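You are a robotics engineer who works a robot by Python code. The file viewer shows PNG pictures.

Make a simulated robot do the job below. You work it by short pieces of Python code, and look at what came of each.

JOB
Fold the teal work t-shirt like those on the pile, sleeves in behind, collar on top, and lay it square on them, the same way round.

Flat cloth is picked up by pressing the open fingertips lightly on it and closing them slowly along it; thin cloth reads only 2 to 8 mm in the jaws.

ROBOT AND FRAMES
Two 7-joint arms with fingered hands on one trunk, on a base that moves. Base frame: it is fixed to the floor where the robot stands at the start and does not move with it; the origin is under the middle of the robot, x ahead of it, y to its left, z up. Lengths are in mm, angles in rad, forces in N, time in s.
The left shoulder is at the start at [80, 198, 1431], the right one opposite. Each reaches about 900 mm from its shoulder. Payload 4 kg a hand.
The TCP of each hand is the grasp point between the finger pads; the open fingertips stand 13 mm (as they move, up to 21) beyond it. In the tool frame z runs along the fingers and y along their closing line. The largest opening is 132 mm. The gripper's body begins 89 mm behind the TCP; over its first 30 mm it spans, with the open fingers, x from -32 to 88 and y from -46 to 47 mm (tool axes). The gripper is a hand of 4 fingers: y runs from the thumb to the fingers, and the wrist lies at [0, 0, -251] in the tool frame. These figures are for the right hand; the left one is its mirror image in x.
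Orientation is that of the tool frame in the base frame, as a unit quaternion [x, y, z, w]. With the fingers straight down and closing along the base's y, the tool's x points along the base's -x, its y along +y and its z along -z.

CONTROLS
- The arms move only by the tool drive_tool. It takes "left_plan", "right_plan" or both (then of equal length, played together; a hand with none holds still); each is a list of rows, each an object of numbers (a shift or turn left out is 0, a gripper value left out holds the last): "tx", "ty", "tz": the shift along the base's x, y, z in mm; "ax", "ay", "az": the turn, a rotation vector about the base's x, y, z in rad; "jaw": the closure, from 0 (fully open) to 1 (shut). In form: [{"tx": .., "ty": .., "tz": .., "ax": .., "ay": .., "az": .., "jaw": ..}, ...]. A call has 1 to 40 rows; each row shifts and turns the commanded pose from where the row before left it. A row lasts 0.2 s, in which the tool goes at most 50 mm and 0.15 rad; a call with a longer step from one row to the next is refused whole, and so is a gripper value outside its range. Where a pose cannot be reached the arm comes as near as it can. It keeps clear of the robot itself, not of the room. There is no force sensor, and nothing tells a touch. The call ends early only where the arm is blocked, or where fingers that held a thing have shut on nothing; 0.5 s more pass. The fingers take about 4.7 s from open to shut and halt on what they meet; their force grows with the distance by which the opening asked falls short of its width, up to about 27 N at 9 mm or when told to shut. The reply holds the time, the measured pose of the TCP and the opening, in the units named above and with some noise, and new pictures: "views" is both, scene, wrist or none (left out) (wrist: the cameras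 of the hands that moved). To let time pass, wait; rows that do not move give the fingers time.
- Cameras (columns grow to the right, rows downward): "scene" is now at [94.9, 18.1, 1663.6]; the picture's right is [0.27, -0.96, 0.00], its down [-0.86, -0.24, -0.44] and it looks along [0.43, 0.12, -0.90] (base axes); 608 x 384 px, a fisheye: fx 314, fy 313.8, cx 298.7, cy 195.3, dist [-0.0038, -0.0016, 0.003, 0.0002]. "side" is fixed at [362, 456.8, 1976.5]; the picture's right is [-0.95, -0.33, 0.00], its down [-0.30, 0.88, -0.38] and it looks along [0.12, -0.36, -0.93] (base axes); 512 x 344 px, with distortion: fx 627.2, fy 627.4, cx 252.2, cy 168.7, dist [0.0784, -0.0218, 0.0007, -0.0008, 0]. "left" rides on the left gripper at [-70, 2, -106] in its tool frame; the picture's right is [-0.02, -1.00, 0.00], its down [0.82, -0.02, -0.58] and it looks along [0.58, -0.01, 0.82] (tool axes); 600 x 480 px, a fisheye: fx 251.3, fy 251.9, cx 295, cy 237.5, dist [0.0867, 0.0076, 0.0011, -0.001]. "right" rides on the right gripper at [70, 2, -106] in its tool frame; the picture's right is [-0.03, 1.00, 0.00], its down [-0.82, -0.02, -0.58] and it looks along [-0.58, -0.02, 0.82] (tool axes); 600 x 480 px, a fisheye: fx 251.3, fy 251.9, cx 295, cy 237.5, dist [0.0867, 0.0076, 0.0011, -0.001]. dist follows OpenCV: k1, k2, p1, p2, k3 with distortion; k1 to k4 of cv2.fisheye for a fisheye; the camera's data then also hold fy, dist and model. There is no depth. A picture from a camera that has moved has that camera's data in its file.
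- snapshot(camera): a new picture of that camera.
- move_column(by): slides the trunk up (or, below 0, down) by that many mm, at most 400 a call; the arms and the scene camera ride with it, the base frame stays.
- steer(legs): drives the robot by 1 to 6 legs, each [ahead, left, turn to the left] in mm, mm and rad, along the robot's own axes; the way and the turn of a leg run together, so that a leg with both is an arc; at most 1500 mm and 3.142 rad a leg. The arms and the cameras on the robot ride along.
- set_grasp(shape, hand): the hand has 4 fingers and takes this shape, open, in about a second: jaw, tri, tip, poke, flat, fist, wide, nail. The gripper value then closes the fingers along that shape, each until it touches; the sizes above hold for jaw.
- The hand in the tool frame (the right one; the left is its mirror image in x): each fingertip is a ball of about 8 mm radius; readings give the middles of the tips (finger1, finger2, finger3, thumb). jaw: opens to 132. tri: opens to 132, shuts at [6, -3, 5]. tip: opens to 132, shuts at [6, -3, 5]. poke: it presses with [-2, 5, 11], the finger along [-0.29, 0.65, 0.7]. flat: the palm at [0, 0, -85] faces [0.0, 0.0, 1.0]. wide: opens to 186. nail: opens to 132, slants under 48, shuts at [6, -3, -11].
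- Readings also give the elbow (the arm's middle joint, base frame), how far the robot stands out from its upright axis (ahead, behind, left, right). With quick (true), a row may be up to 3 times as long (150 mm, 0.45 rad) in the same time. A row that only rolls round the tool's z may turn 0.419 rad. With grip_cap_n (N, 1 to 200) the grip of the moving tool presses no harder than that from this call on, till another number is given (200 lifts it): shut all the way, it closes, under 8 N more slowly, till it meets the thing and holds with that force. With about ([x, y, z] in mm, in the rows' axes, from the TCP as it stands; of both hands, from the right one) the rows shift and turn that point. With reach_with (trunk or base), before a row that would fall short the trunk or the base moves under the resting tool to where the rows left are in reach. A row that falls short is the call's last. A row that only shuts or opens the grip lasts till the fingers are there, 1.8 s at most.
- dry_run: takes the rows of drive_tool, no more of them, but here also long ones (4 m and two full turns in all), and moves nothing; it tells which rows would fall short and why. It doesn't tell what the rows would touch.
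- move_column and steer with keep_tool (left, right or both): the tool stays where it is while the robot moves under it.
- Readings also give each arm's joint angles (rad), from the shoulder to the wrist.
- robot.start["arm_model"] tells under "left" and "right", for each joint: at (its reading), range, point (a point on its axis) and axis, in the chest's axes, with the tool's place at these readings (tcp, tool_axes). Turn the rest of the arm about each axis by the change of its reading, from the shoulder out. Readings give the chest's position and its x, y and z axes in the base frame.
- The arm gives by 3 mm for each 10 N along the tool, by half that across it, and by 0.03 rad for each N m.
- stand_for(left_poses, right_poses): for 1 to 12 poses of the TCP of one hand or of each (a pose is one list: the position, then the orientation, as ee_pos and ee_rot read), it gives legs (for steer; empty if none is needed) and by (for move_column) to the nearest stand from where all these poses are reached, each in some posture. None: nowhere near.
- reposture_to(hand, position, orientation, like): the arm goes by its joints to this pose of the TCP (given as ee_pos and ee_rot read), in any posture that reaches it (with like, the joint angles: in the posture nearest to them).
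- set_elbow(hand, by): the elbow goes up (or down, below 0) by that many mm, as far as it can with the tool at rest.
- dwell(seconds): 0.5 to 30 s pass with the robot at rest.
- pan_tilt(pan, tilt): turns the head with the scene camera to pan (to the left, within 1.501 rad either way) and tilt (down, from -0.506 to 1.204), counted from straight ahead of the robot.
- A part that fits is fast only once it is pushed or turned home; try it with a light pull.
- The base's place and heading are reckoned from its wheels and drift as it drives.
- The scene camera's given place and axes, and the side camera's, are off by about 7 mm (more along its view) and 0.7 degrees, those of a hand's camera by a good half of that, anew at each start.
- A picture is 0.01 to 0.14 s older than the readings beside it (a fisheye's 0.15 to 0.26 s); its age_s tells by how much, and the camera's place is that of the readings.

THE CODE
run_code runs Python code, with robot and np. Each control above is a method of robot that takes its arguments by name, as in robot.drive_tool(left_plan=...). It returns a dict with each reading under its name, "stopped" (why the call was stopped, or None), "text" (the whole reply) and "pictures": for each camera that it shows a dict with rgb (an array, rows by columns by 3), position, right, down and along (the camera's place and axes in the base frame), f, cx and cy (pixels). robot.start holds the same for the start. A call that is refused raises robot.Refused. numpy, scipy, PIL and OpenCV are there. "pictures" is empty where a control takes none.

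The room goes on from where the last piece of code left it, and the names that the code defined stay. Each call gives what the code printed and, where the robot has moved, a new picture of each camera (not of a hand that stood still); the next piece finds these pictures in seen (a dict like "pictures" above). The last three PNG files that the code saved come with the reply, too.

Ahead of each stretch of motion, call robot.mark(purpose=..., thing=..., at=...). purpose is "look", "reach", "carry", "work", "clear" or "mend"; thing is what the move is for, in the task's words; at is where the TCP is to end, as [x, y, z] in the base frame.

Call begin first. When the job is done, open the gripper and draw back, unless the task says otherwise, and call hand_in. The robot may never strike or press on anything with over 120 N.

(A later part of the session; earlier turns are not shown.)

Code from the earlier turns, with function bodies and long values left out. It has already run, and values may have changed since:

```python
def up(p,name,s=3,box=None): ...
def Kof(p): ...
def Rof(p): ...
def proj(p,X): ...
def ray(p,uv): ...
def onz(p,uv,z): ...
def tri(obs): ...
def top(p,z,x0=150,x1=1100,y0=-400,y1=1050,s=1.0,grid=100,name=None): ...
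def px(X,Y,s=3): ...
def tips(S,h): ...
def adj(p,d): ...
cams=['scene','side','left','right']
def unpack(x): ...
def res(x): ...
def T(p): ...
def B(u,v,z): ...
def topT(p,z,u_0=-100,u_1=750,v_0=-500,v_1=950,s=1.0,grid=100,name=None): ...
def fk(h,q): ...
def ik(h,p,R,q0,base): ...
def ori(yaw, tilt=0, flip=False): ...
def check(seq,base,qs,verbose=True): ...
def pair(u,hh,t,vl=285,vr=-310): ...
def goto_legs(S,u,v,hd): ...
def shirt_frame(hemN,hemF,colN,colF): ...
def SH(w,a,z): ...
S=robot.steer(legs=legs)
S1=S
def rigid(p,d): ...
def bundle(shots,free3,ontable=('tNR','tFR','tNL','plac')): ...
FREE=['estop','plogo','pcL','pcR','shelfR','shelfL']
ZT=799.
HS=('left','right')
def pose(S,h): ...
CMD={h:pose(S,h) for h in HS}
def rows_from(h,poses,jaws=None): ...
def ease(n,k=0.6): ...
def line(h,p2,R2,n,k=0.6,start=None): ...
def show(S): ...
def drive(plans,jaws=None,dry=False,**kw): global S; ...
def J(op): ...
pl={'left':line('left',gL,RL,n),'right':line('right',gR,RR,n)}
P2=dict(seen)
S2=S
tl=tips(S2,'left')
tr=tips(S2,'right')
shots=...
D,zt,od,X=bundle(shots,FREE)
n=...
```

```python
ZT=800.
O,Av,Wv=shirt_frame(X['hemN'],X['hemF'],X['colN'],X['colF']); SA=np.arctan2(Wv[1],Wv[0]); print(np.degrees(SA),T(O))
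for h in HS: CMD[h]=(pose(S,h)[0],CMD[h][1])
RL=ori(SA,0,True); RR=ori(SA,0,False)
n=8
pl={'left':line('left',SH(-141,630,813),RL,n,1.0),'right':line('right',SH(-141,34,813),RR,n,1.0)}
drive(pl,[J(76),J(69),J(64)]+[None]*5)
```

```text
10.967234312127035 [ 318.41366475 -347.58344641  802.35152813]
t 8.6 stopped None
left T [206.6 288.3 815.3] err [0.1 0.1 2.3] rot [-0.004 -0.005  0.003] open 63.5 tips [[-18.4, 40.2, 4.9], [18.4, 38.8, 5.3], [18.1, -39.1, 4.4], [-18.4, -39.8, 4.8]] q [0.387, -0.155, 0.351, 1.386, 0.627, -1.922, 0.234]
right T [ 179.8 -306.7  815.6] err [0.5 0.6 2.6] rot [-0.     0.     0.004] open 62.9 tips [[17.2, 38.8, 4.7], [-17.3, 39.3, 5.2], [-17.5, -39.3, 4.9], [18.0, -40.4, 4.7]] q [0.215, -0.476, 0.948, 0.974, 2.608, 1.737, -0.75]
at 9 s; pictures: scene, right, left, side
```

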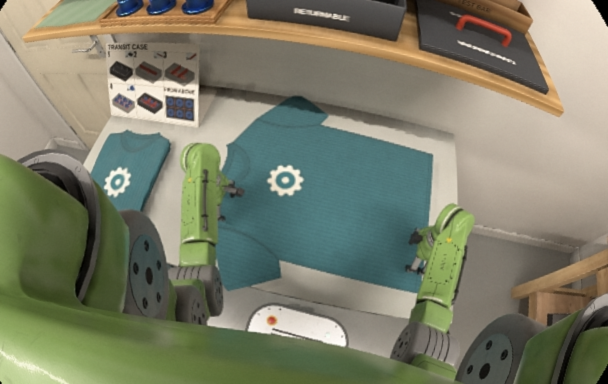

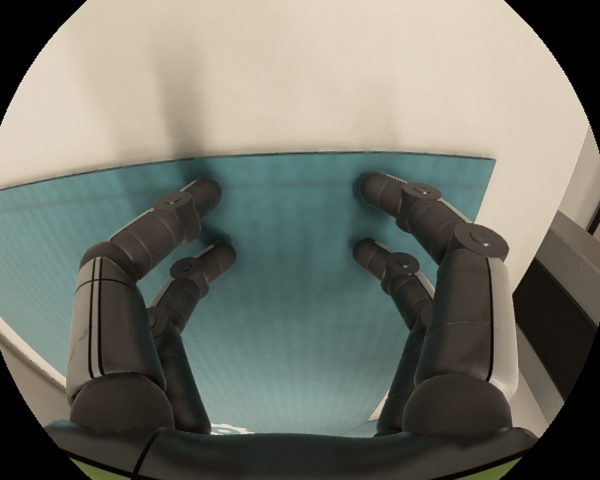

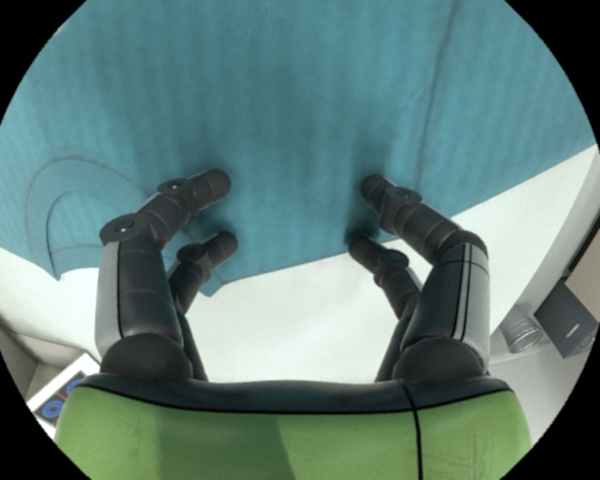

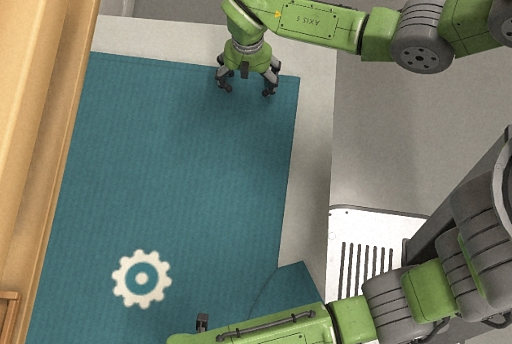

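```python
def hold(n): return {h:[CMD[h]]*n for h in HS}
drive(hold(14),list(np.linspace(J(64),1,14)[1:])+[1])
```

```text
t 14.9 stopped None
left T [206.4 288.3 813.6] err [-0.1  0.   0.6] rot [-0.009  0.002  0.003] open 13.6 tips [[-17.8, 7.1, 1.5], [18.5, 10.0, 3.1], [17.9, -10.6, 2.2], [-17.4, -9.9, 3.3]] q [0.389, -0.154, 0.349, 1.381, 0.628, -1.925, 0.236]
right T [ 180.1 -306.9  814.1] err [0.9 0.5 1.1] rot [-0.003 -0.     0.004] open 12.1 tips [[18.0, 7.5, 2.7], [-18.2, 7.8, 1.9], [-18.2, -9.7, 3.3], [17.8, -10.3, 2.7]] q [0.215, -0.478, 0.946, 0.974, 2.609, 1.731, -0.75]
at 15 s; pictures: scene, right, left, side
```

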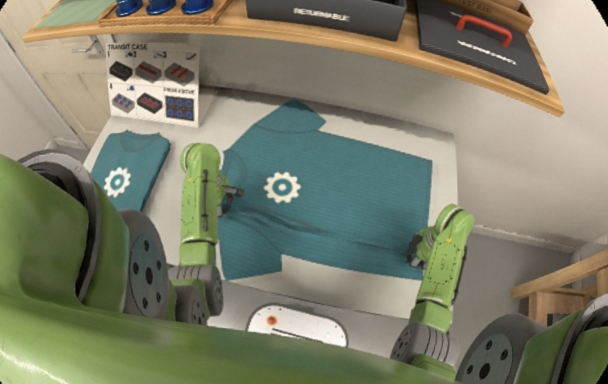

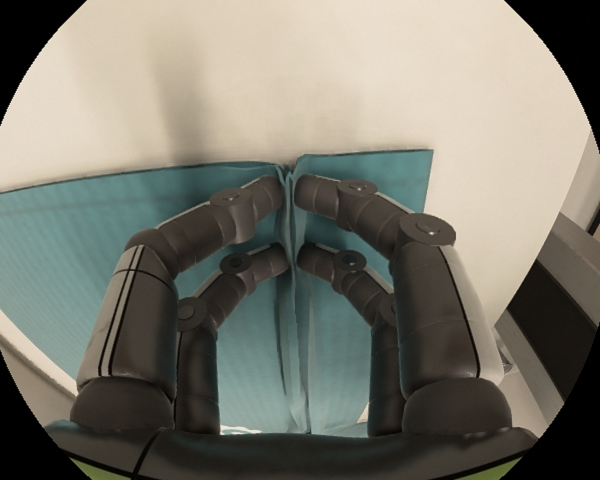

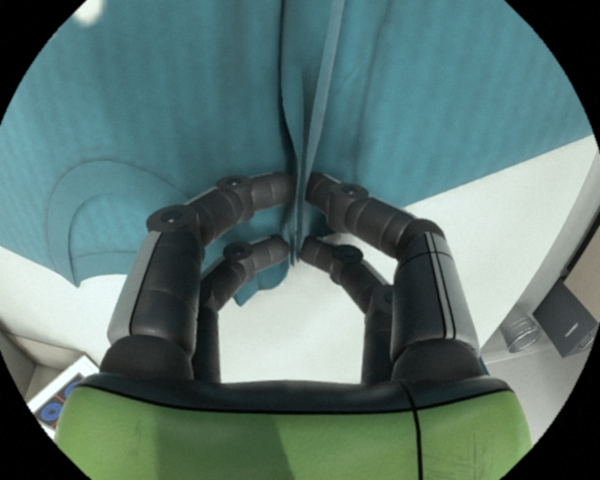

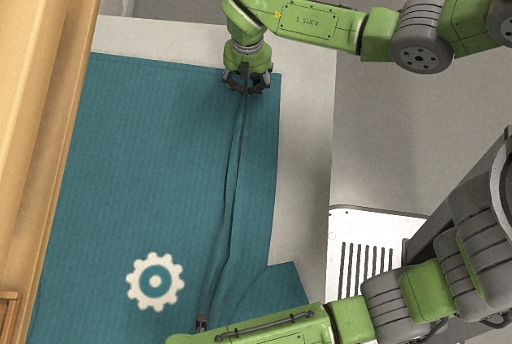

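```python
up(seen['right'],'r.png',6,(200,120,400,320)); up(seen['left'],'l.png',6,(200,100,400,320)); up(seen['side'],'s.png',4,(100,40,340,344))
```

```text
at 15 s; pictures: r.png, l.png, s.png
```

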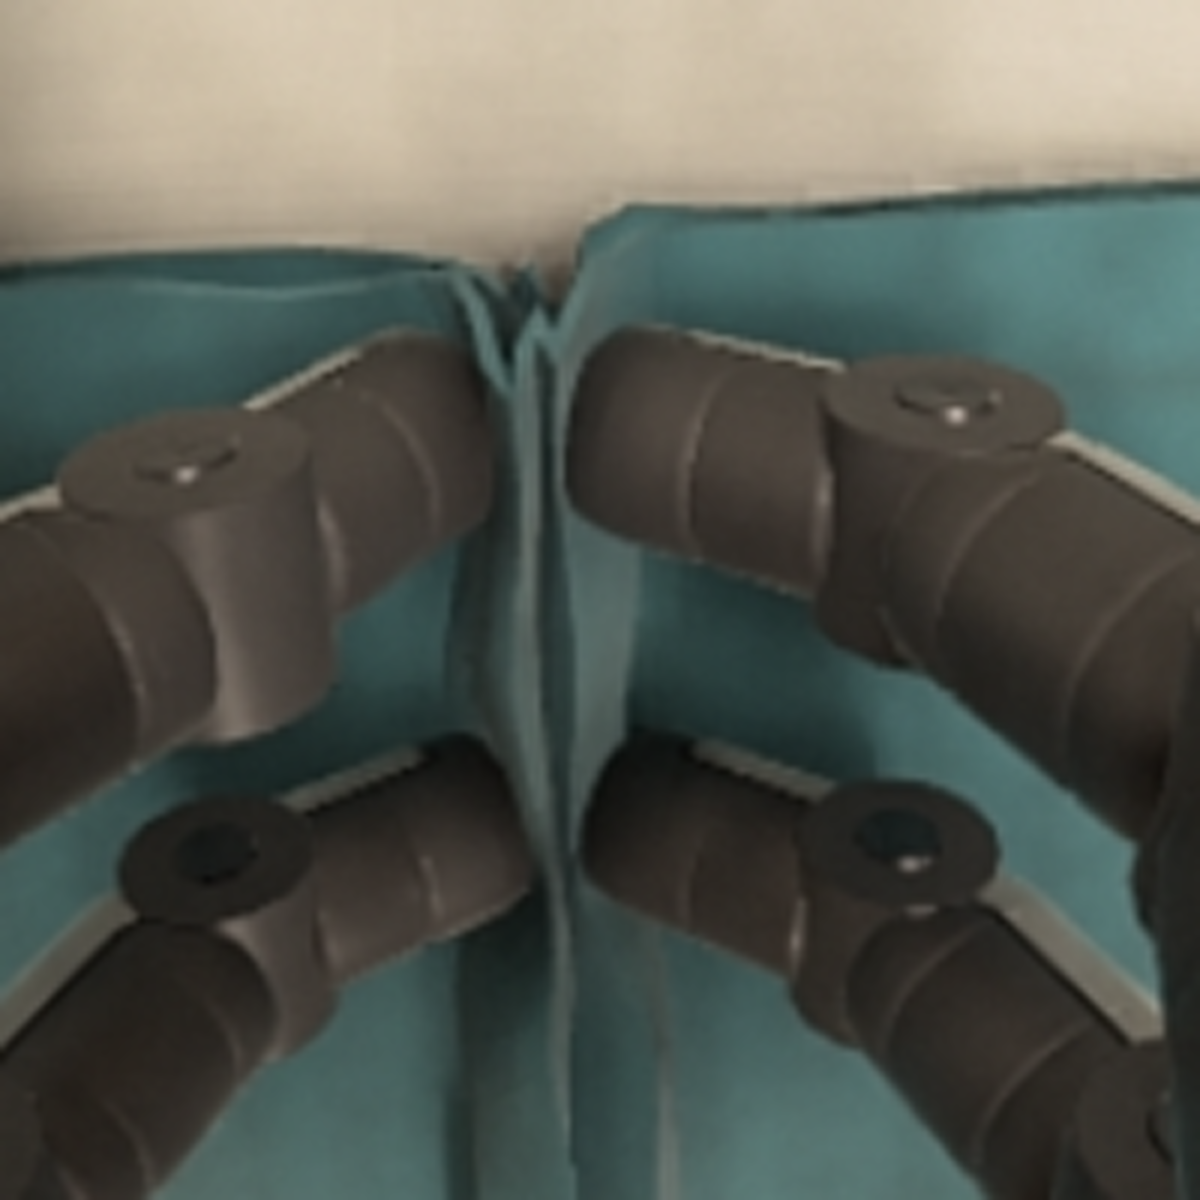

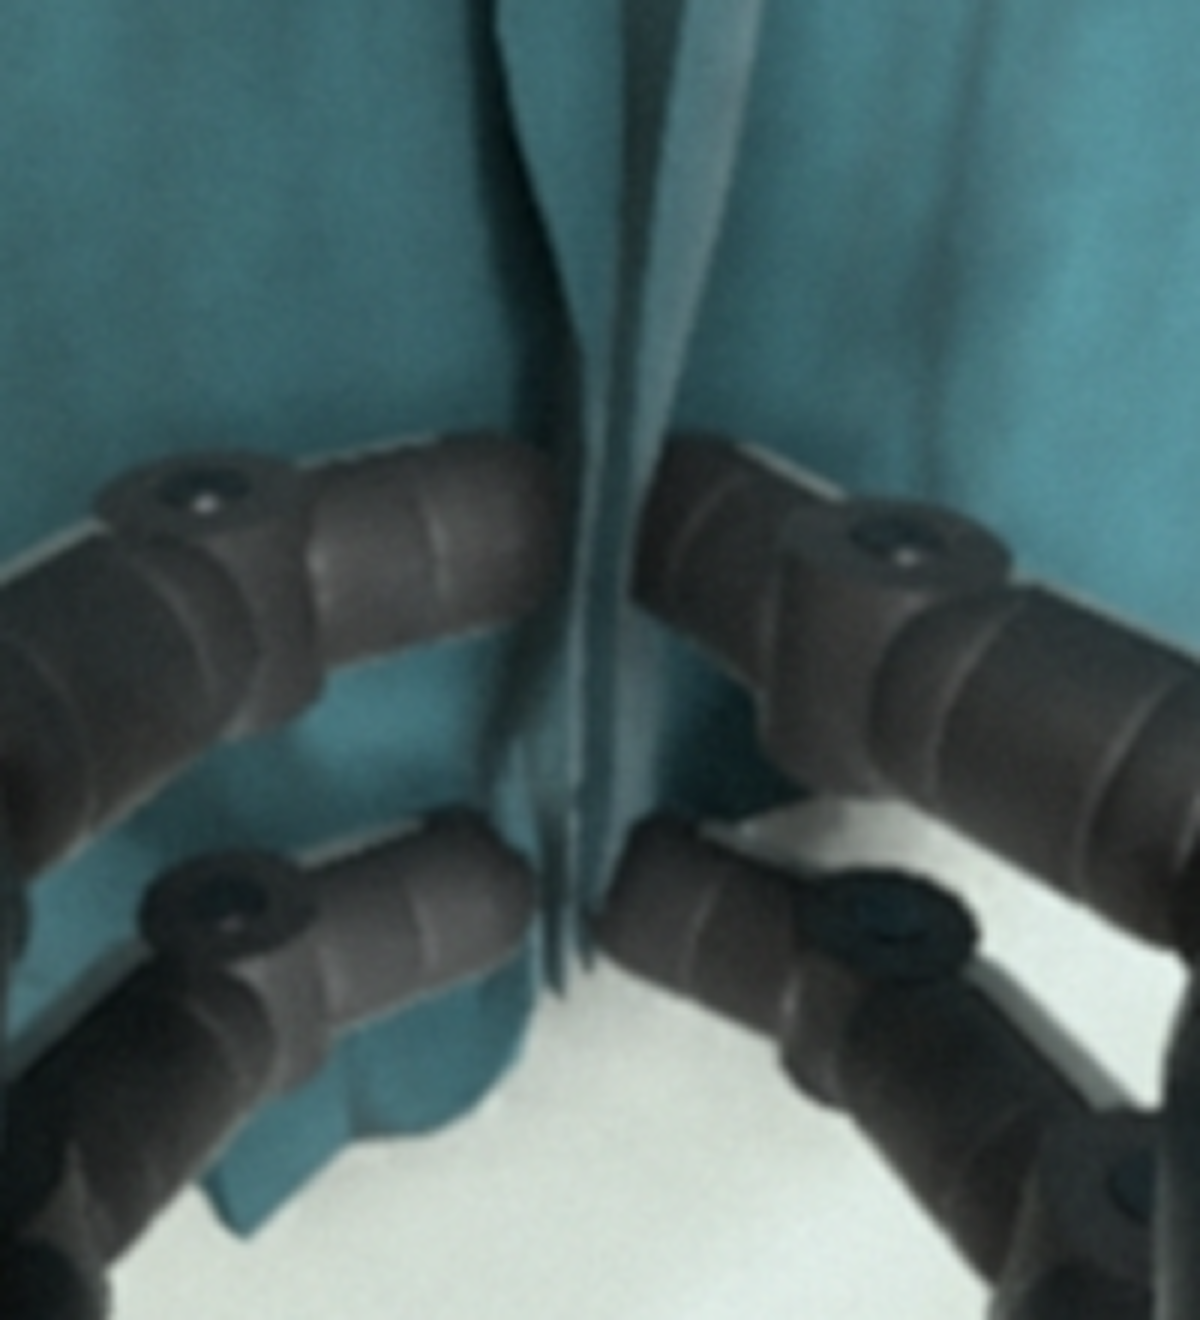

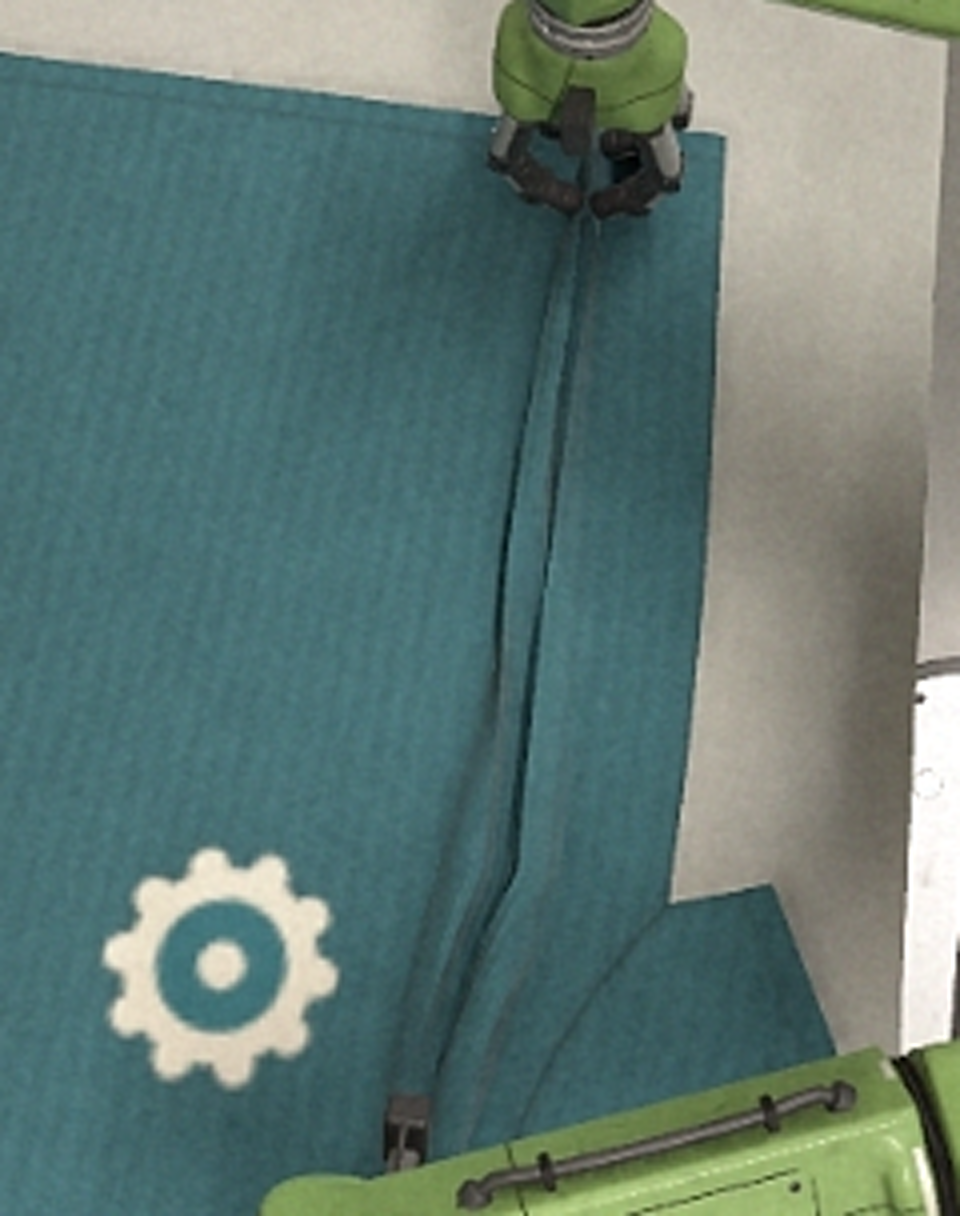

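```python
def foldpath(pts,n,wa,k=0.6):
    # pts: (dw,z,tilt,spread) knots; wa: {hand:(w0,a0)}
    pts=np.array(pts,float); d=np.r_[0,np.cumsum(np.maximum(np.hypot(*np.diff(pts[:,:2],axis=0).T),1))]
    from scipy.interpolate import PchipInterpolator
    f=PchipInterpolator(d,pts); Q=f(ease(n,k)*d[-1]); out={}
    for h in HS:
        sg=1 if h=='left' else -1
        out[h]=[(SH(wa[h][0]+q[0],wa[h][1]+sg*q[3],q[1]),ori(SA,q[2],h=='left')) for q in Q]
    return out
wa={'left':(-141,630),'right':(-141,34)}
pl=foldpath([(0,813,0,0),(15,845,0.03,0.5),(100,930,.3,1.5),(200,1035,.62,1.5)],20,wa)
drive(pl,dry=True)
robot.mark(purpose='work',thing='teal work t-shirt, near side and sleeve folded behind',at=pl['left'][-1][0].round().tolist())
drive(pl)
```

```text
every row is in reach
left fingertips at the last pose, as now bent (base frame): [[673.0, 432.0, 1038.0], [669.0, 468.0, 1039.0], [653.0, 465.0, 1027.0], [660.0, 429.0, 1027.0]]
right fingertips at the last pose, as now bent (base frame): [[775.0, -158.0, 1028.0], [768.0, -122.0, 1029.0], [782.0, -120.0, 1038.0], [790.0, -155.0, 1038.0]]
t 20.0 stopped None
left T [ 405.6  280.5 1035.7] err [-0.8 -0.2  0.7] rot [-0.004 -0.004 -0.002] open 11.8 tips [[-18.2, 8.8, 2.6], [17.8, 11.3, 4.4], [18.1, -8.3, 2.0], [-17.6, -9.3, 3.2]] q [0.342, -0.042, 0.555, 1.531, 0.742, -1.745, 0.23]
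right T [ 379.  -317.7 1034.2] err [ 0.1  0.1 -0.8] rot [0.005 0.001 0.001] open 11.5 tips [[18.3, 7.3, 1.7], [-18.2, 7.8, 1.9], [-18.2, -9.7, 3.3], [17.8, -10.3, 2.7]] q [0.194, -0.339, 1.049, 1.213, 2.8, 1.566, -0.648]
at 20 s; pictures: scene, right, left, side
```

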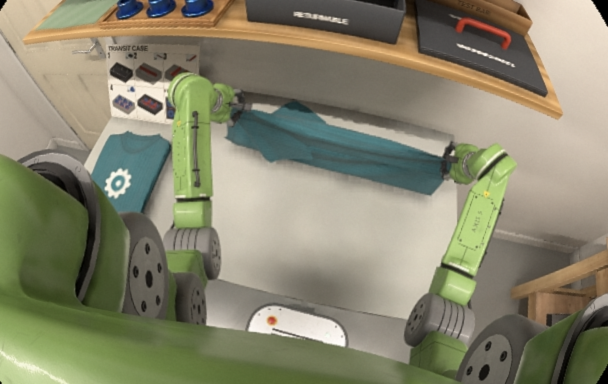

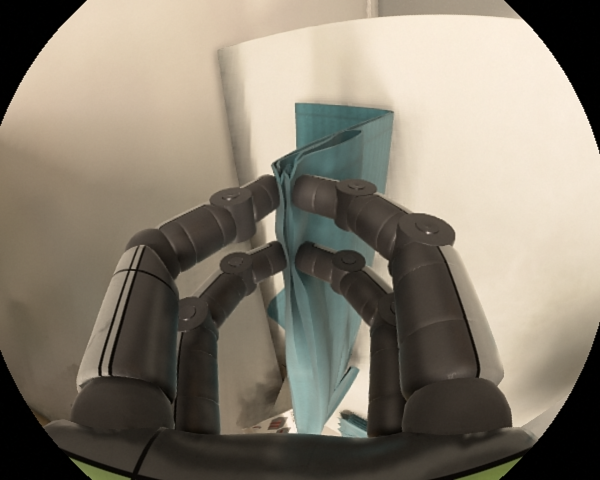

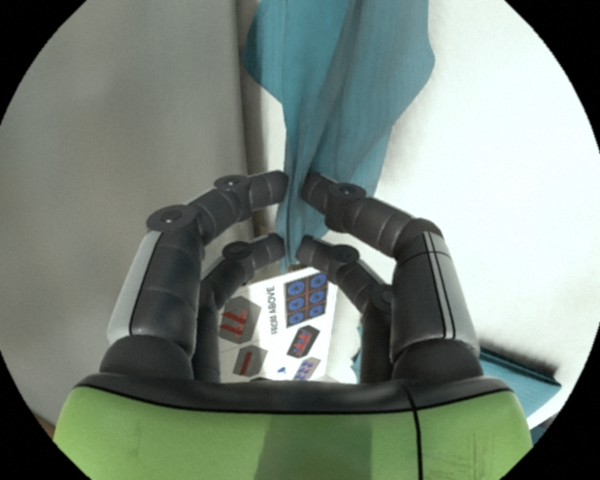

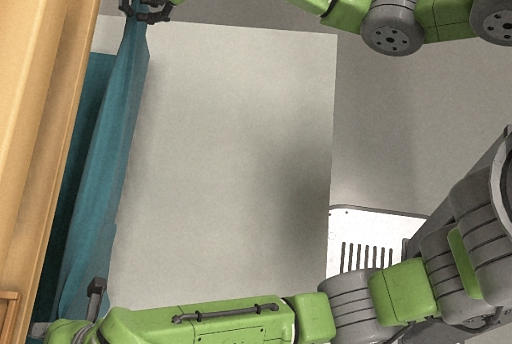

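```python
P3=dict(seen); C={c:adj(seen[c],D[c]) for c in cams}
up(seen['right'],'r.png',4,(200,80,450,450)); up(seen['left'],'l.png',4,(200,0,480,300)); up(seen['scene'],'s.png',5,(180,70,480,230))
```

```text
at 20 s; pictures: r.png, l.png, s.png
```

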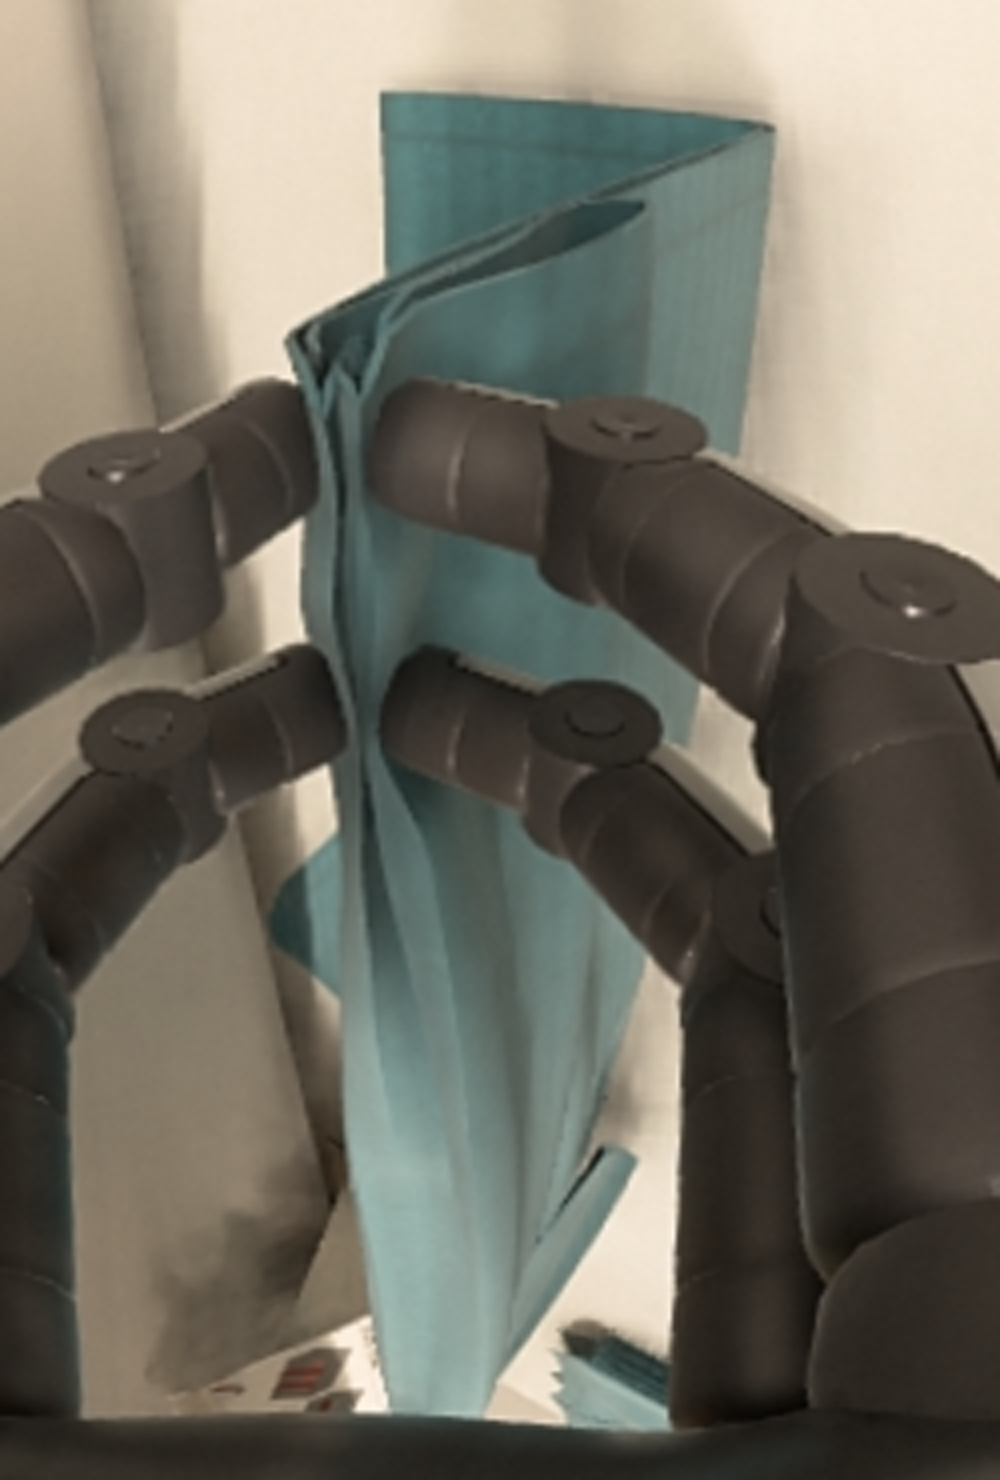

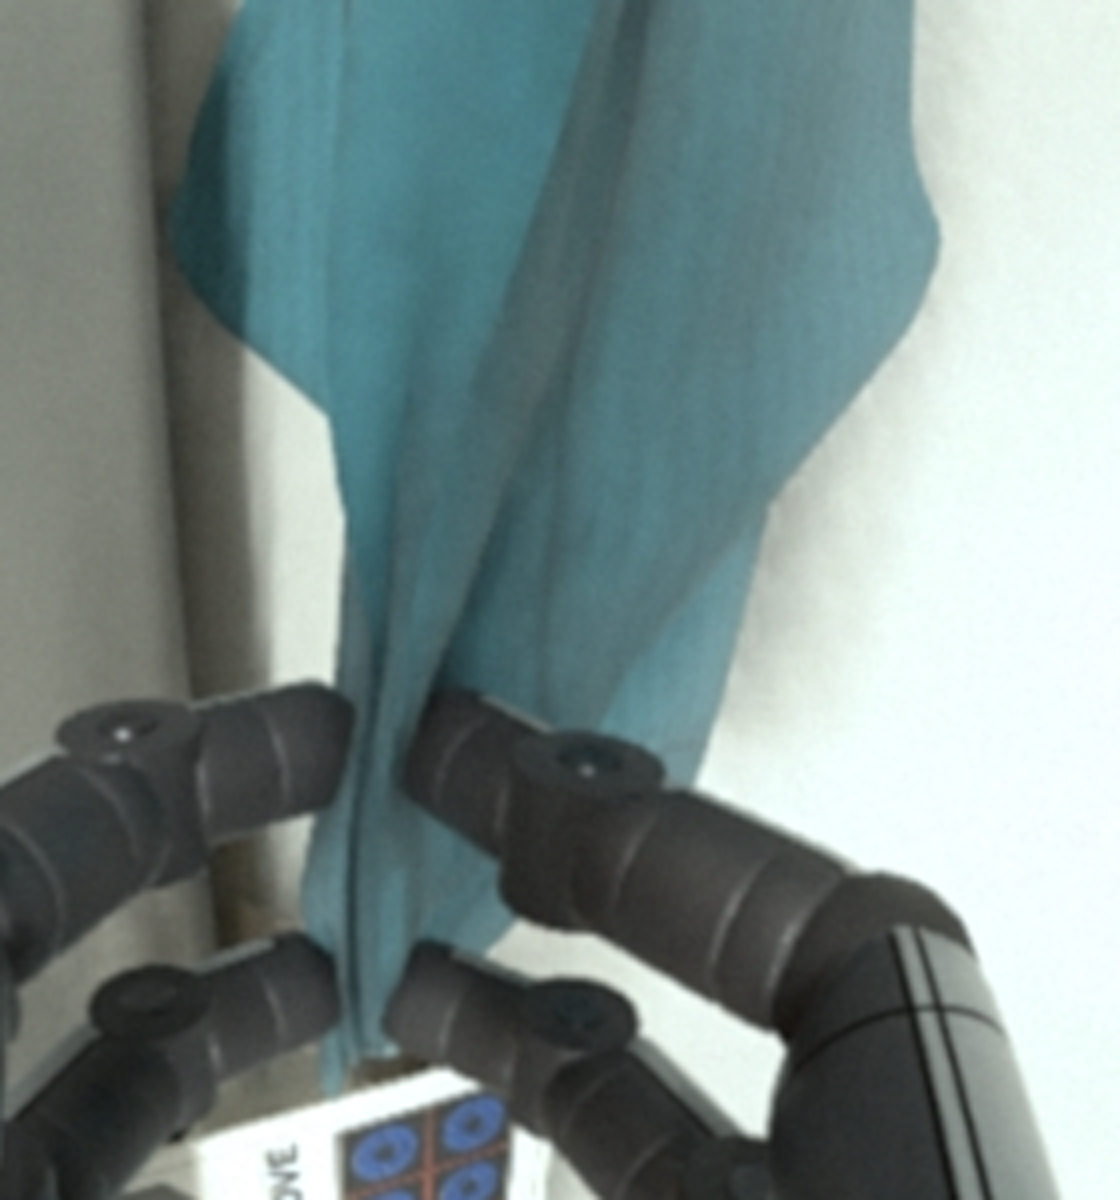

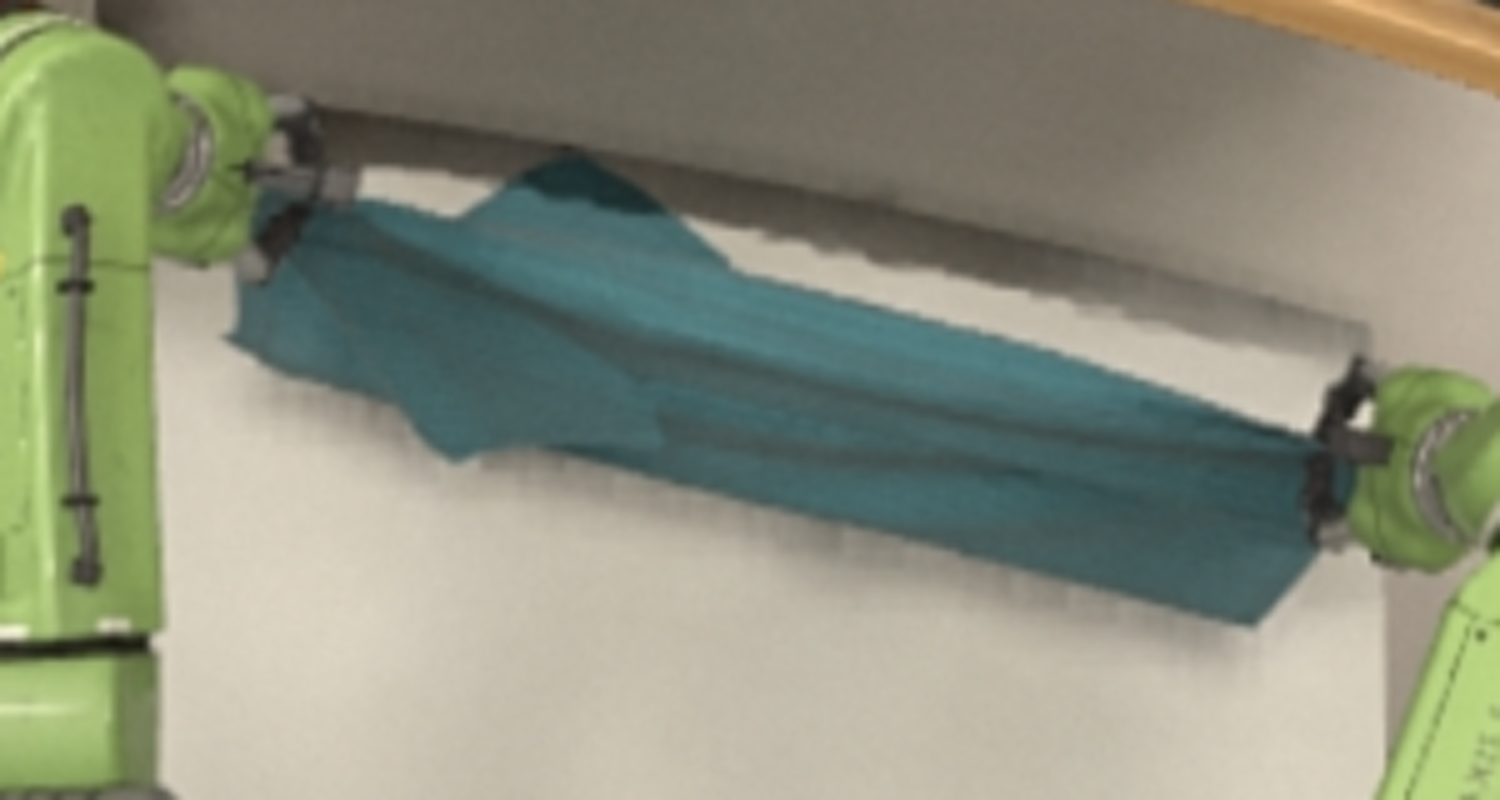

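```python
r=tri([(C['right'],(356,368)),(C['left'],(435,60)),(C['scene'],(271.6,162))]); print('tip',T(r[0]),r[1])
r=tri([(C['right'],(393,111.5)),(C['scene'],(430.5,195))]); print('hem bend',T(r[0]),r[1])
print('far hem corner',T(onz(C['right'],(295,103),802)))
# flap corner: in the hem plane a=0
def onplane(p,uv,p0,n): r=ray(p,uv); return p['position']+r*((p0-p['position'])@n)/(r@n)
print('flap corner',T(onplane(C['right'],(361,130.5),O,Av)))
```

```text
tip [387.73139511 179.57160913 825.4       ] [7.9, 4.8, 3.5]
hem bend [ 397.0452591  -349.24598885  810.9       ] [1.6, 1.6]
far hem corner [ 542.31989631 -354.36560558  802.        ]
flap corner [ 379.43806941 -350.38951926  956.01228777]
at 20 s; pictures: none, as the robot has not moved
```

```python
pl=foldpath([(200,1035,.62,1.5),(150,1000,.57,1.5),(25,905,.42,1.5)],15,wa,0.5)
drive(pl,dry=True)
robot.mark(purpose='work',thing='teal work t-shirt, near side and sleeve folded behind',at=SH(-141-115,630,826).round().tolist())
drive(pl)
```

```text
every row is in reach
left fingertips at the last pose, as now bent (base frame): [[503.0, 399.0, 906.0], [499.0, 435.0, 906.0], [481.0, 432.0, 900.0], [487.0, 396.0, 899.0]]
right fingertips at the last pose, as now bent (base frame): [[603.0, -191.0, 900.0], [595.0, -156.0, 900.0], [611.0, -153.0, 906.0], [619.0, -188.0, 906.0]]
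t 24.2 stopped stopped in row 15 (right hand): the arm was blocked (arm near the robot's body); the commanded pose is now the measured one
left T [238.2 287.8 911.3] err [6.6 0.8 6.3] rot [-0.004 -0.013 -0.003] open 11.5 tips [[-18.2, 8.8, 2.6], [17.8, 11.3, 4.4], [18.1, -8.3, 2.0], [-17.6, -9.3, 3.2]] q [0.494, -0.45, 0.522, 1.712, 0.719, -1.684, 0.019]
right T [ 211.4 -309.7  912.2] err [7.2 1.8 7.2] rot [ 0.005 -0.012 -0.004] open 11.5 tips [[18.3, 7.3, 1.7], [-18.2, 7.8, 1.9], [-18.2, -9.7, 3.3], [17.8, -10.3, 2.7]] q [0.283, -0.737, 0.899, 1.52, 2.827, 1.503, -0.728]
clock: 24.2
left_ee_pos: [498.2, 416.6, 911.3]
left_ee_rot: [0.622, 0.753, 0.163, 0.139]
left_opening: 11.5
left_shape: jaw
left_fingertips: [[-18.2, 8.8, 2.6], [17.8, 11.3, 4.4], [18.1, -8.3, 2.0], [-17.6, -9.3, 3.2]]
left_joint angles: [0.494, -0.45, 0.522, 1.712, 0.719, -1.684, 0.019]
left_elbow: [157.0, 204.0, 1111.0]
right_ee_pos: [612.7, -170.4, 912.2]
right_ee_rot: [0.752, -0.623, 0.136, -0.166]
right_opening: 11.5
right_shape: jaw
right_fingertips: [[18.3, 7.3, 1.7], [-18.2, 7.8, 1.9], [-18.2, -9.7, 3.3], [17.8, -10.3, 2.7]]
right_joint angles: [0.283, -0.737, 0.899, 1.52, 2.827, 1.503, -0.728]
right_elbow: [202.0, -163.0, 1143.0]
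left joints allow a turn about the tool's z of: [2.967, -2.967]
right joints allow a turn about the tool's z of: [3.665, -0.175]
trunk travel left (down, up): [-837.0, 3.0]
robot x, y, heading: [135.9, 10.8, 0.194]
stands out: [470.0, 280.0, 390.0, 360.0]
chest position: [137.1, 11.3, 1427.1]
chest axes: [[0.9814, 0.1917, -0.0012], [-0.1917, 0.9814, -0.0002], [0.0012, 0.0004, 1.0]]
head pan, tilt: [0.271, 1.11]
stopped in row 15 (right hand): the arm was blocked (arm near the robot's body); the commanded pose is now the measured one
at 24 s; pictures: scene, right, left, side
```

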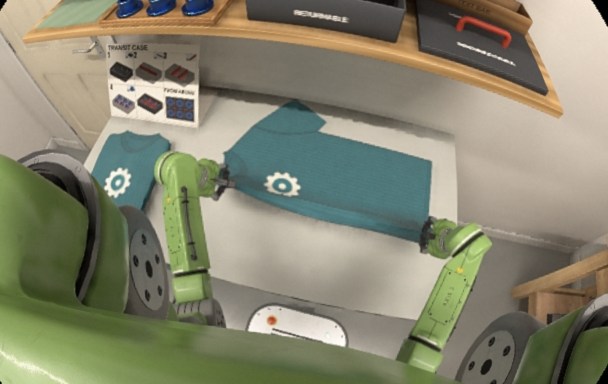

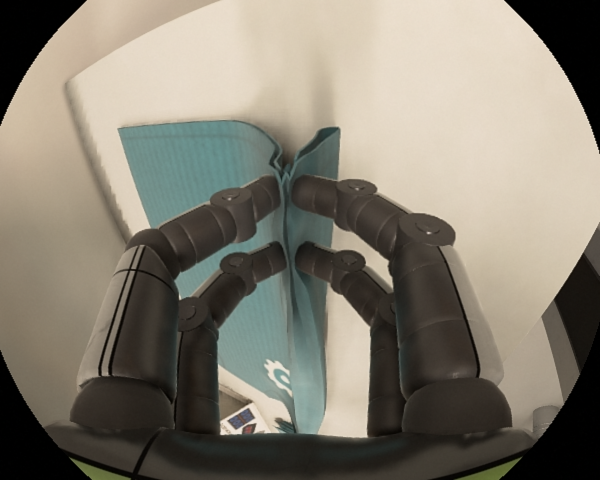

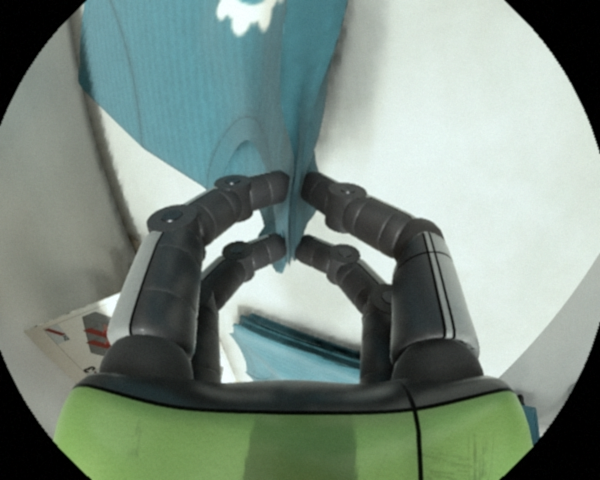

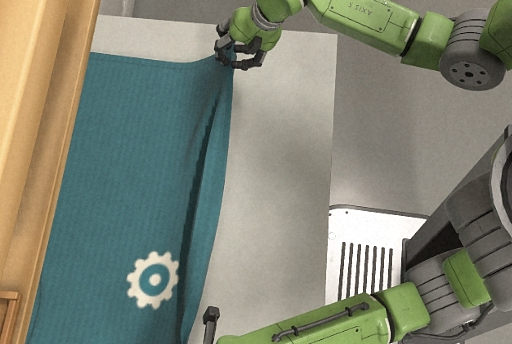

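```python
for h in HS: CMD[h]=pose(S,h)
robot.mark(purpose='work',thing='teal work t-shirt, near side and sleeve folded behind',at=SH(-141-112,34,824).round().tolist())
S=robot.set_elbow(hand='right',by=-40); show(S); print(S['right_elbow'],S['chest position'])
pl=foldpath([(32,912,.42,1.5),(0,882,.33,1.5),(-50,850,.2,1.5),(-112,824,.08,1.5)],14,wa,0.6)
drive(pl,dry=True)
```

```text
t 25.4 stopped None
left T [238.  287.8 911.6] err [-0.2  0.   0.3] rot [0. 0. 0.] open 11.5 tips [[-18.2, 8.8, 2.6], [17.8, 11.3, 4.4], [18.1, -8.3, 2.0], [-17.6, -9.3, 3.2]] q [0.494, -0.49, 0.6, 1.669, 0.717, -1.676, 0.016]
right T [ 211.2 -309.6  911.6] err [-0.2  0.  -0.6] rot [0. 0. 0.] open 11.5 tips [[18.3, 7.3, 1.7], [-18.2, 7.8, 1.9], [-18.2, -9.7, 3.3], [17.8, -10.3, 2.7]] q [0.283, -0.677, 0.794, 1.602, 2.806, 1.552, -0.742]
[202.0, -163.0, 1131.0] [136.6, 11.3, 1424.0]
every row is in reach
left fingertips at the last pose, as now bent (base frame): [[370.0, 374.0, 822.0], [365.0, 409.0, 821.0], [346.0, 406.0, 822.0], [352.0, 370.0, 820.0]]
right fingertips at the last pose, as now bent (base frame): [[468.0, -217.0, 821.0], [460.0, -182.0, 821.0], [477.0, -179.0, 821.0], [484.0, -214.0, 821.0]]
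at 26 s; pictures: scene, side
```

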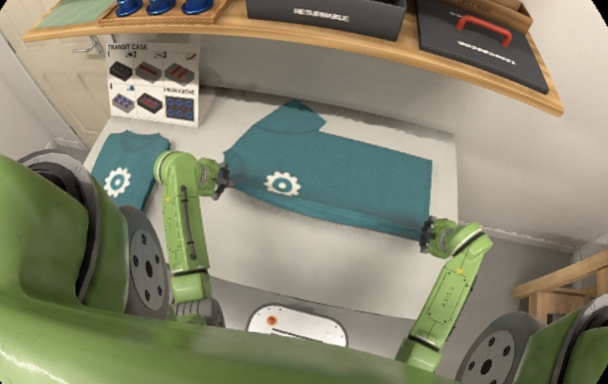

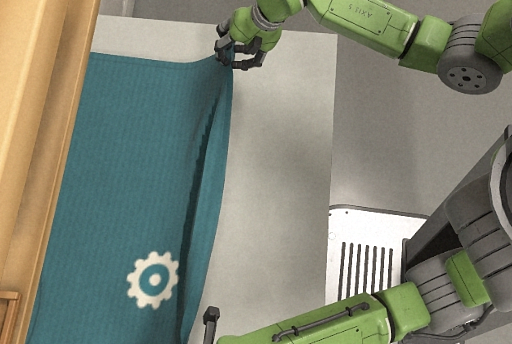

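```python
print(S['text'])
def j3pt(h,q): return fk(h,q)[2][2].round(),fk(h,q)[2][3].round()
print('blocked',j3pt('right',[0.283,-0.737,0.899,1.52,2.827,1.503,-0.728]),'now',j3pt('right',S['right_joint angles']),'left start',j3pt('left',S1['left_joint angles']))
def basenow(S): 
    c=np.array(S['chest position']); t=T(c); return (t[0],t[1],S['robot x, y, heading'][2],c[2])
def follow(pl,base,qs=None,every=3):
    qs=dict(qs or {h:np.array(S[h+'_joint angles']) for h in HS})
    for h in pl:
        for i,(p,R) in enumerate(pl[h]):
            q,e,er,pts=ik(h,p,R,qs[h],base); qs[h]=q
            if i%every==every-1 or i==len(pl[h])-1: print(h[0],i,T(p).round(),'e%.0f %.2f'%(e,er),q.round(2),*j3pt(h,q))
    return qs
for end in [(-112,824,.08,1.5),(-85,824,0.0,1.5)]:
    pl=foldpath([(32,912,.42,1.5),(2,880,.3,1.5),(-42,850,.15,1.5),end],12,wa,0.6); follow(pl,basenow(S),every=4)
```

```text
clock: 25.4
left_ee_pos: [498.0, 416.6, 911.6]
left_ee_rot: [0.622, 0.753, 0.163, 0.139]
left_opening: 11.5
left_shape: jaw
left_fingertips: [[-18.2, 8.8, 2.6], [17.8, 11.3, 4.4], [18.1, -8.3, 2.0], [-17.6, -9.3, 3.2]]
left_joint angles: [0.494, -0.49, 0.6, 1.669, 0.717, -1.676, 0.016]
left_elbow: [157.0, 204.0, 1113.0]
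right_ee_pos: [612.5, -170.4, 911.6]
right_ee_rot: [0.752, -0.623, 0.136, -0.166]
right_opening: 11.5
right_shape: jaw
right_fingertips: [[18.3, 7.3, 1.7], [-18.2, 7.8, 1.9], [-18.2, -9.7, 3.3], [17.8, -10.3, 2.7]]
right_joint angles: [0.283, -0.677, 0.794, 1.602, 2.806, 1.552, -0.742]
right_elbow: [202.0, -163.0, 1131.0]
trunk travel left (down, up): [-837.0, 3.0]
robot x, y, heading: [135.9, 10.8, 0.194]
stands out: [470.0, 280.0, 390.0, 360.0]
chest position: [136.6, 11.3, 1424.0]
chest axes: [[0.9814, 0.1917, -0.0009], [-0.1917, 0.9814, -0.0002], [0.0008, 0.0004, 1.0]]
head pan, tilt: [0.271, 1.11]
blocked (array([ -29., -166., -124.]), array([  31., -184., -284.])) now (array([ -22., -168., -131.]), array([  31., -184., -293.])) left start (array([ -25.,  172., -130.]), array([  83.,  198., -261.]))
l 3 [205. 290. 877.] e0 0.00 [ 0.48 -0.48  0.58  1.61  0.67 -1.75  0.05] [  10.  161. -149.] [  57.  186. -312.]
l 7 [141. 293. 839.] e0 0.00 [ 0.52 -0.53  0.56  1.58  0.63 -1.83  0.05] [   6.  155. -145.] [  42.  176. -312.]
l 11 [ 95. 295. 824.] e0 0.00 [ 0.61 -0.61  0.53  1.63  0.61 -1.8  -0.05] [   0.  143. -138.] [  19.  156. -308.]
r 3 [ 177. -309.  877.] e0 0.00 [ 0.28 -0.67  0.79  1.53  2.73  1.64 -0.78] [ -21. -169. -131.] [  32. -184. -294.]
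r 7 [ 114. -306.  839.] e0 0.00 [ 0.31 -0.73  0.78  1.49  2.65  1.73 -0.84] [ -27. -164. -125.] [  16. -178. -291.]
r 11 [  67. -303.  824.] e0 0.00 [ 0.37 -0.82  0.76  1.54  2.66  1.68 -0.88] [ -36. -154. -114.] [ -13. -163. -284.]
l 3 [210. 290. 881.] e0 0.00 [ 0.48 -0.48  0.59  1.61  0.68 -1.74  0.05] [  10.  161. -149.] [  57.  186. -312.]
l 7 [157. 292. 845.] e0 0.00 [ 0.5  -0.5   0.57  1.56  0.64 -1.84  0.08] [   9.  159. -147.] [  51.  182. -312.]
l 11 [122. 294. 824.] e0 0.00 [ 0.51 -0.5   0.56  1.51  0.62 -1.91  0.11] [   9.  158. -147.] [  49.  181. -313.]
r 3 [ 183. -309.  881.] e0 0.00 [ 0.28 -0.67  0.79  1.54  2.74  1.63 -0.77] [ -21. -169. -131.] [  33. -184. -294.]
r 7 [ 130. -306.  845.] e0 0.00 [ 0.29 -0.69  0.79  1.47  2.64  1.74 -0.83] [ -24. -167. -129.] [  27. -182. -293.]
r 11 [  94. -305.  824.] e0 0.00 [ 0.3  -0.7   0.79  1.41  2.57  1.82 -0.87] [ -24. -166. -129.] [  26. -181. -293.]
at 26 s; pictures: none, as the robot has not moved
```

```python
for h in HS: CMD[h]=pose(S,h)
pl=foldpath([(32,912,.42,1.5),(2,880,.28,1.5),(-42,850,.12,1.5),(-88,823,-0.02,1.5)],13,wa,0.6)
robot.mark(purpose='work',thing='teal work t-shirt, near side and sleeve folded behind',at=pl['left'][-1][0].round().tolist())
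drive(pl)
```

```text
t 28.7 stopped None
left T [118.7 293.8 823.4] err [-0.   0.1  0.4] rot [ 0.003  0.002 -0.003] open 11.2 tips [[-17.9, 8.2, 3.8], [18.5, 10.4, 2.9], [17.8, -9.2, 2.8], [-17.7, -10.0, 2.9]] q [0.503, -0.499, 0.576, 1.471, 0.599, -1.902, 0.106]
right T [  91.  -304.4  823.1] err [-0.2  0.1  0.1] rot [-0.005 -0.002  0.003] open 11.2 tips [[18.6, 8.5, 1.5], [-17.6, 8.6, 2.6], [-18.2, -8.3, 2.6], [17.8, -10.3, 2.7]] q [0.29, -0.679, 0.773, 1.395, 2.56, 1.819, -0.862]
at 29 s; pictures: scene, right, left, side
```

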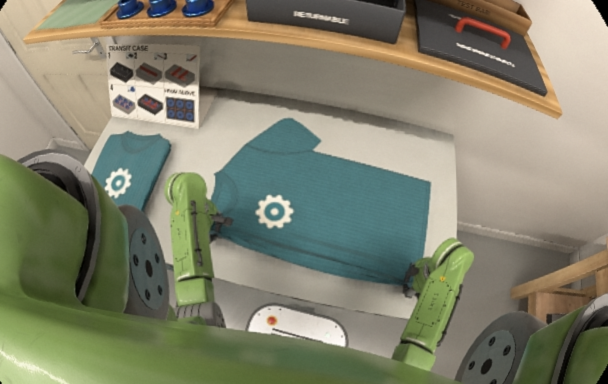

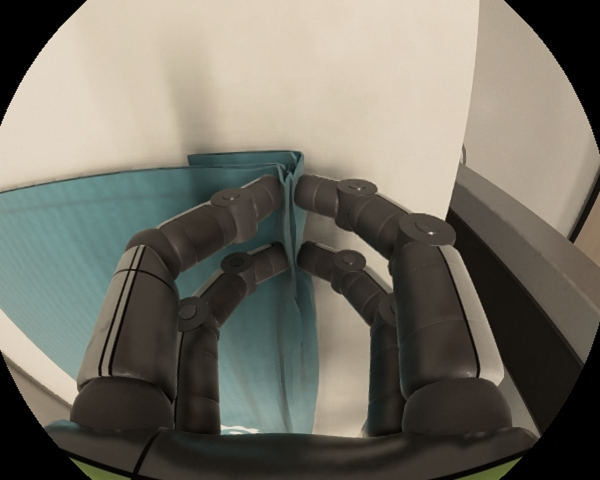

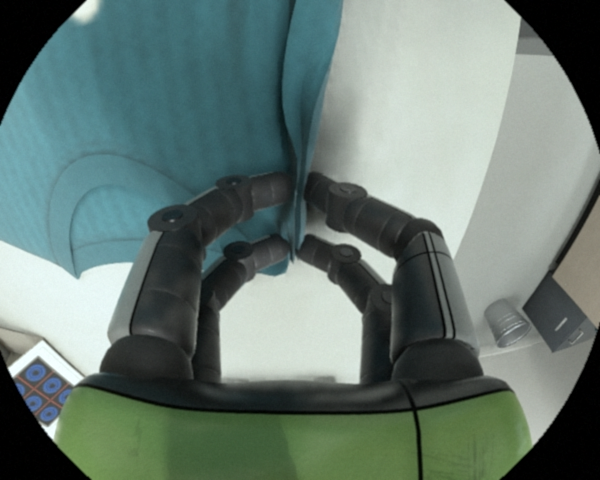

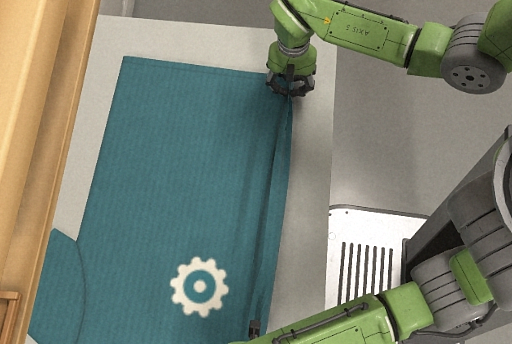

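```python
robot.mark(purpose='clear',thing='teal work t-shirt, near fold',at=SH(-141-80,630,890).round().tolist())
kn=[(-90,823,-.03),(-94,823,-.045),(-99,824,-.06),(-104,825,-.08),(-109,826,-.10),(-113,828,-.11),(-116,834,-.11),(-116,845,-.10),(-112,860,-.08),(-102,875,-.05),(-90,886,-.02),(-80,890,0)]
pl={h:[(SH(wa[h][0]+a,wa[h][1]+(1.5 if h=='left' else -1.5),z),ori(SA,t,h=='left')) for a,z,t in kn] for h in HS}
drive(pl,[J(12),J(18),J(25),J(32),J(39),J(45),J(48)]+[None]*5)
```

```text
t 31.9 stopped stopped in row 11 (right hand): the arm was blocked; the commanded pose is now the measured one
left T [ 97.7 294.9 866.1] err [-28.5  -5.3 -23.9] rot [-0.01   0.063 -0.003] open 48.0 tips [[-17.7, 31.7, 5.0], [18.1, 32.4, 4.7], [17.6, -32.7, 5.6], [-17.7, -32.2, 4.8]] q [0.522, -0.632, 0.752, 1.527, 0.686, -2.105, 0.19]
right T [  72.1 -304.3  866.2] err [-26.4  -5.7 -23.8] rot [-0.013  0.06  -0.   ] open 47.4 tips [[17.7, 32.1, 5.3], [-18.5, 32.6, 4.8], [-17.8, -32.1, 4.9], [18.0, -32.1, 4.9]] q [0.305, -0.756, 0.834, 1.534, 2.431, 2.054, -0.998]
clock: 31.9
left_ee_pos: [360.0, 390.5, 866.1]
left_ee_rot: [0.637, 0.77, -0.024, -0.021]
left_opening: 48.0
left_shape: jaw
left_fingertips: [[-17.7, 31.7, 5.0], [18.1, 32.4, 4.7], [17.6, -32.7, 5.6], [-17.7, -32.2, 4.8]]
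left_joint angles: [0.522, -0.632, 0.752, 1.527, 0.686, -2.105, 0.19]
left_elbow: [144.0, 192.0, 1130.0]
right_ee_pos: [476.0, -197.9, 866.2]
right_ee_rot: [0.771, -0.636, -0.019, 0.024]
right_opening: 47.4
right_shape: jaw
right_fingertips: [[17.7, 32.1, 5.3], [-18.5, 32.6, 4.8], [-17.8, -32.1, 4.9], [18.0, -32.1, 4.9]]
right_joint angles: [0.305, -0.756, 0.834, 1.534, 2.431, 2.054, -0.998]
right_elbow: [186.0, -160.0, 1141.0]
left joints allow a turn about the tool's z of: [3.316, -2.094]
right joints allow a turn about the tool's z of: [4.014, 0.0]
trunk travel left (down, up): [-837.0, 3.0]
robot x, y, heading: [136.0, 10.8, 0.194]
stands out: [370.0, 280.0, 390.0, 360.0]
chest position: [136.2, 11.1, 1427.4]
chest axes: [[0.9814, 0.1917, -0.0006], [-0.1917, 0.9814, -0.0001], [0.0006, 0.0002, 1.0]]
head pan, tilt: [0.271, 1.11]
stopped in row 11 (right hand): the arm was blocked; the commanded pose is now the measured one
at 32 s; pictures: scene, right, left, side
```

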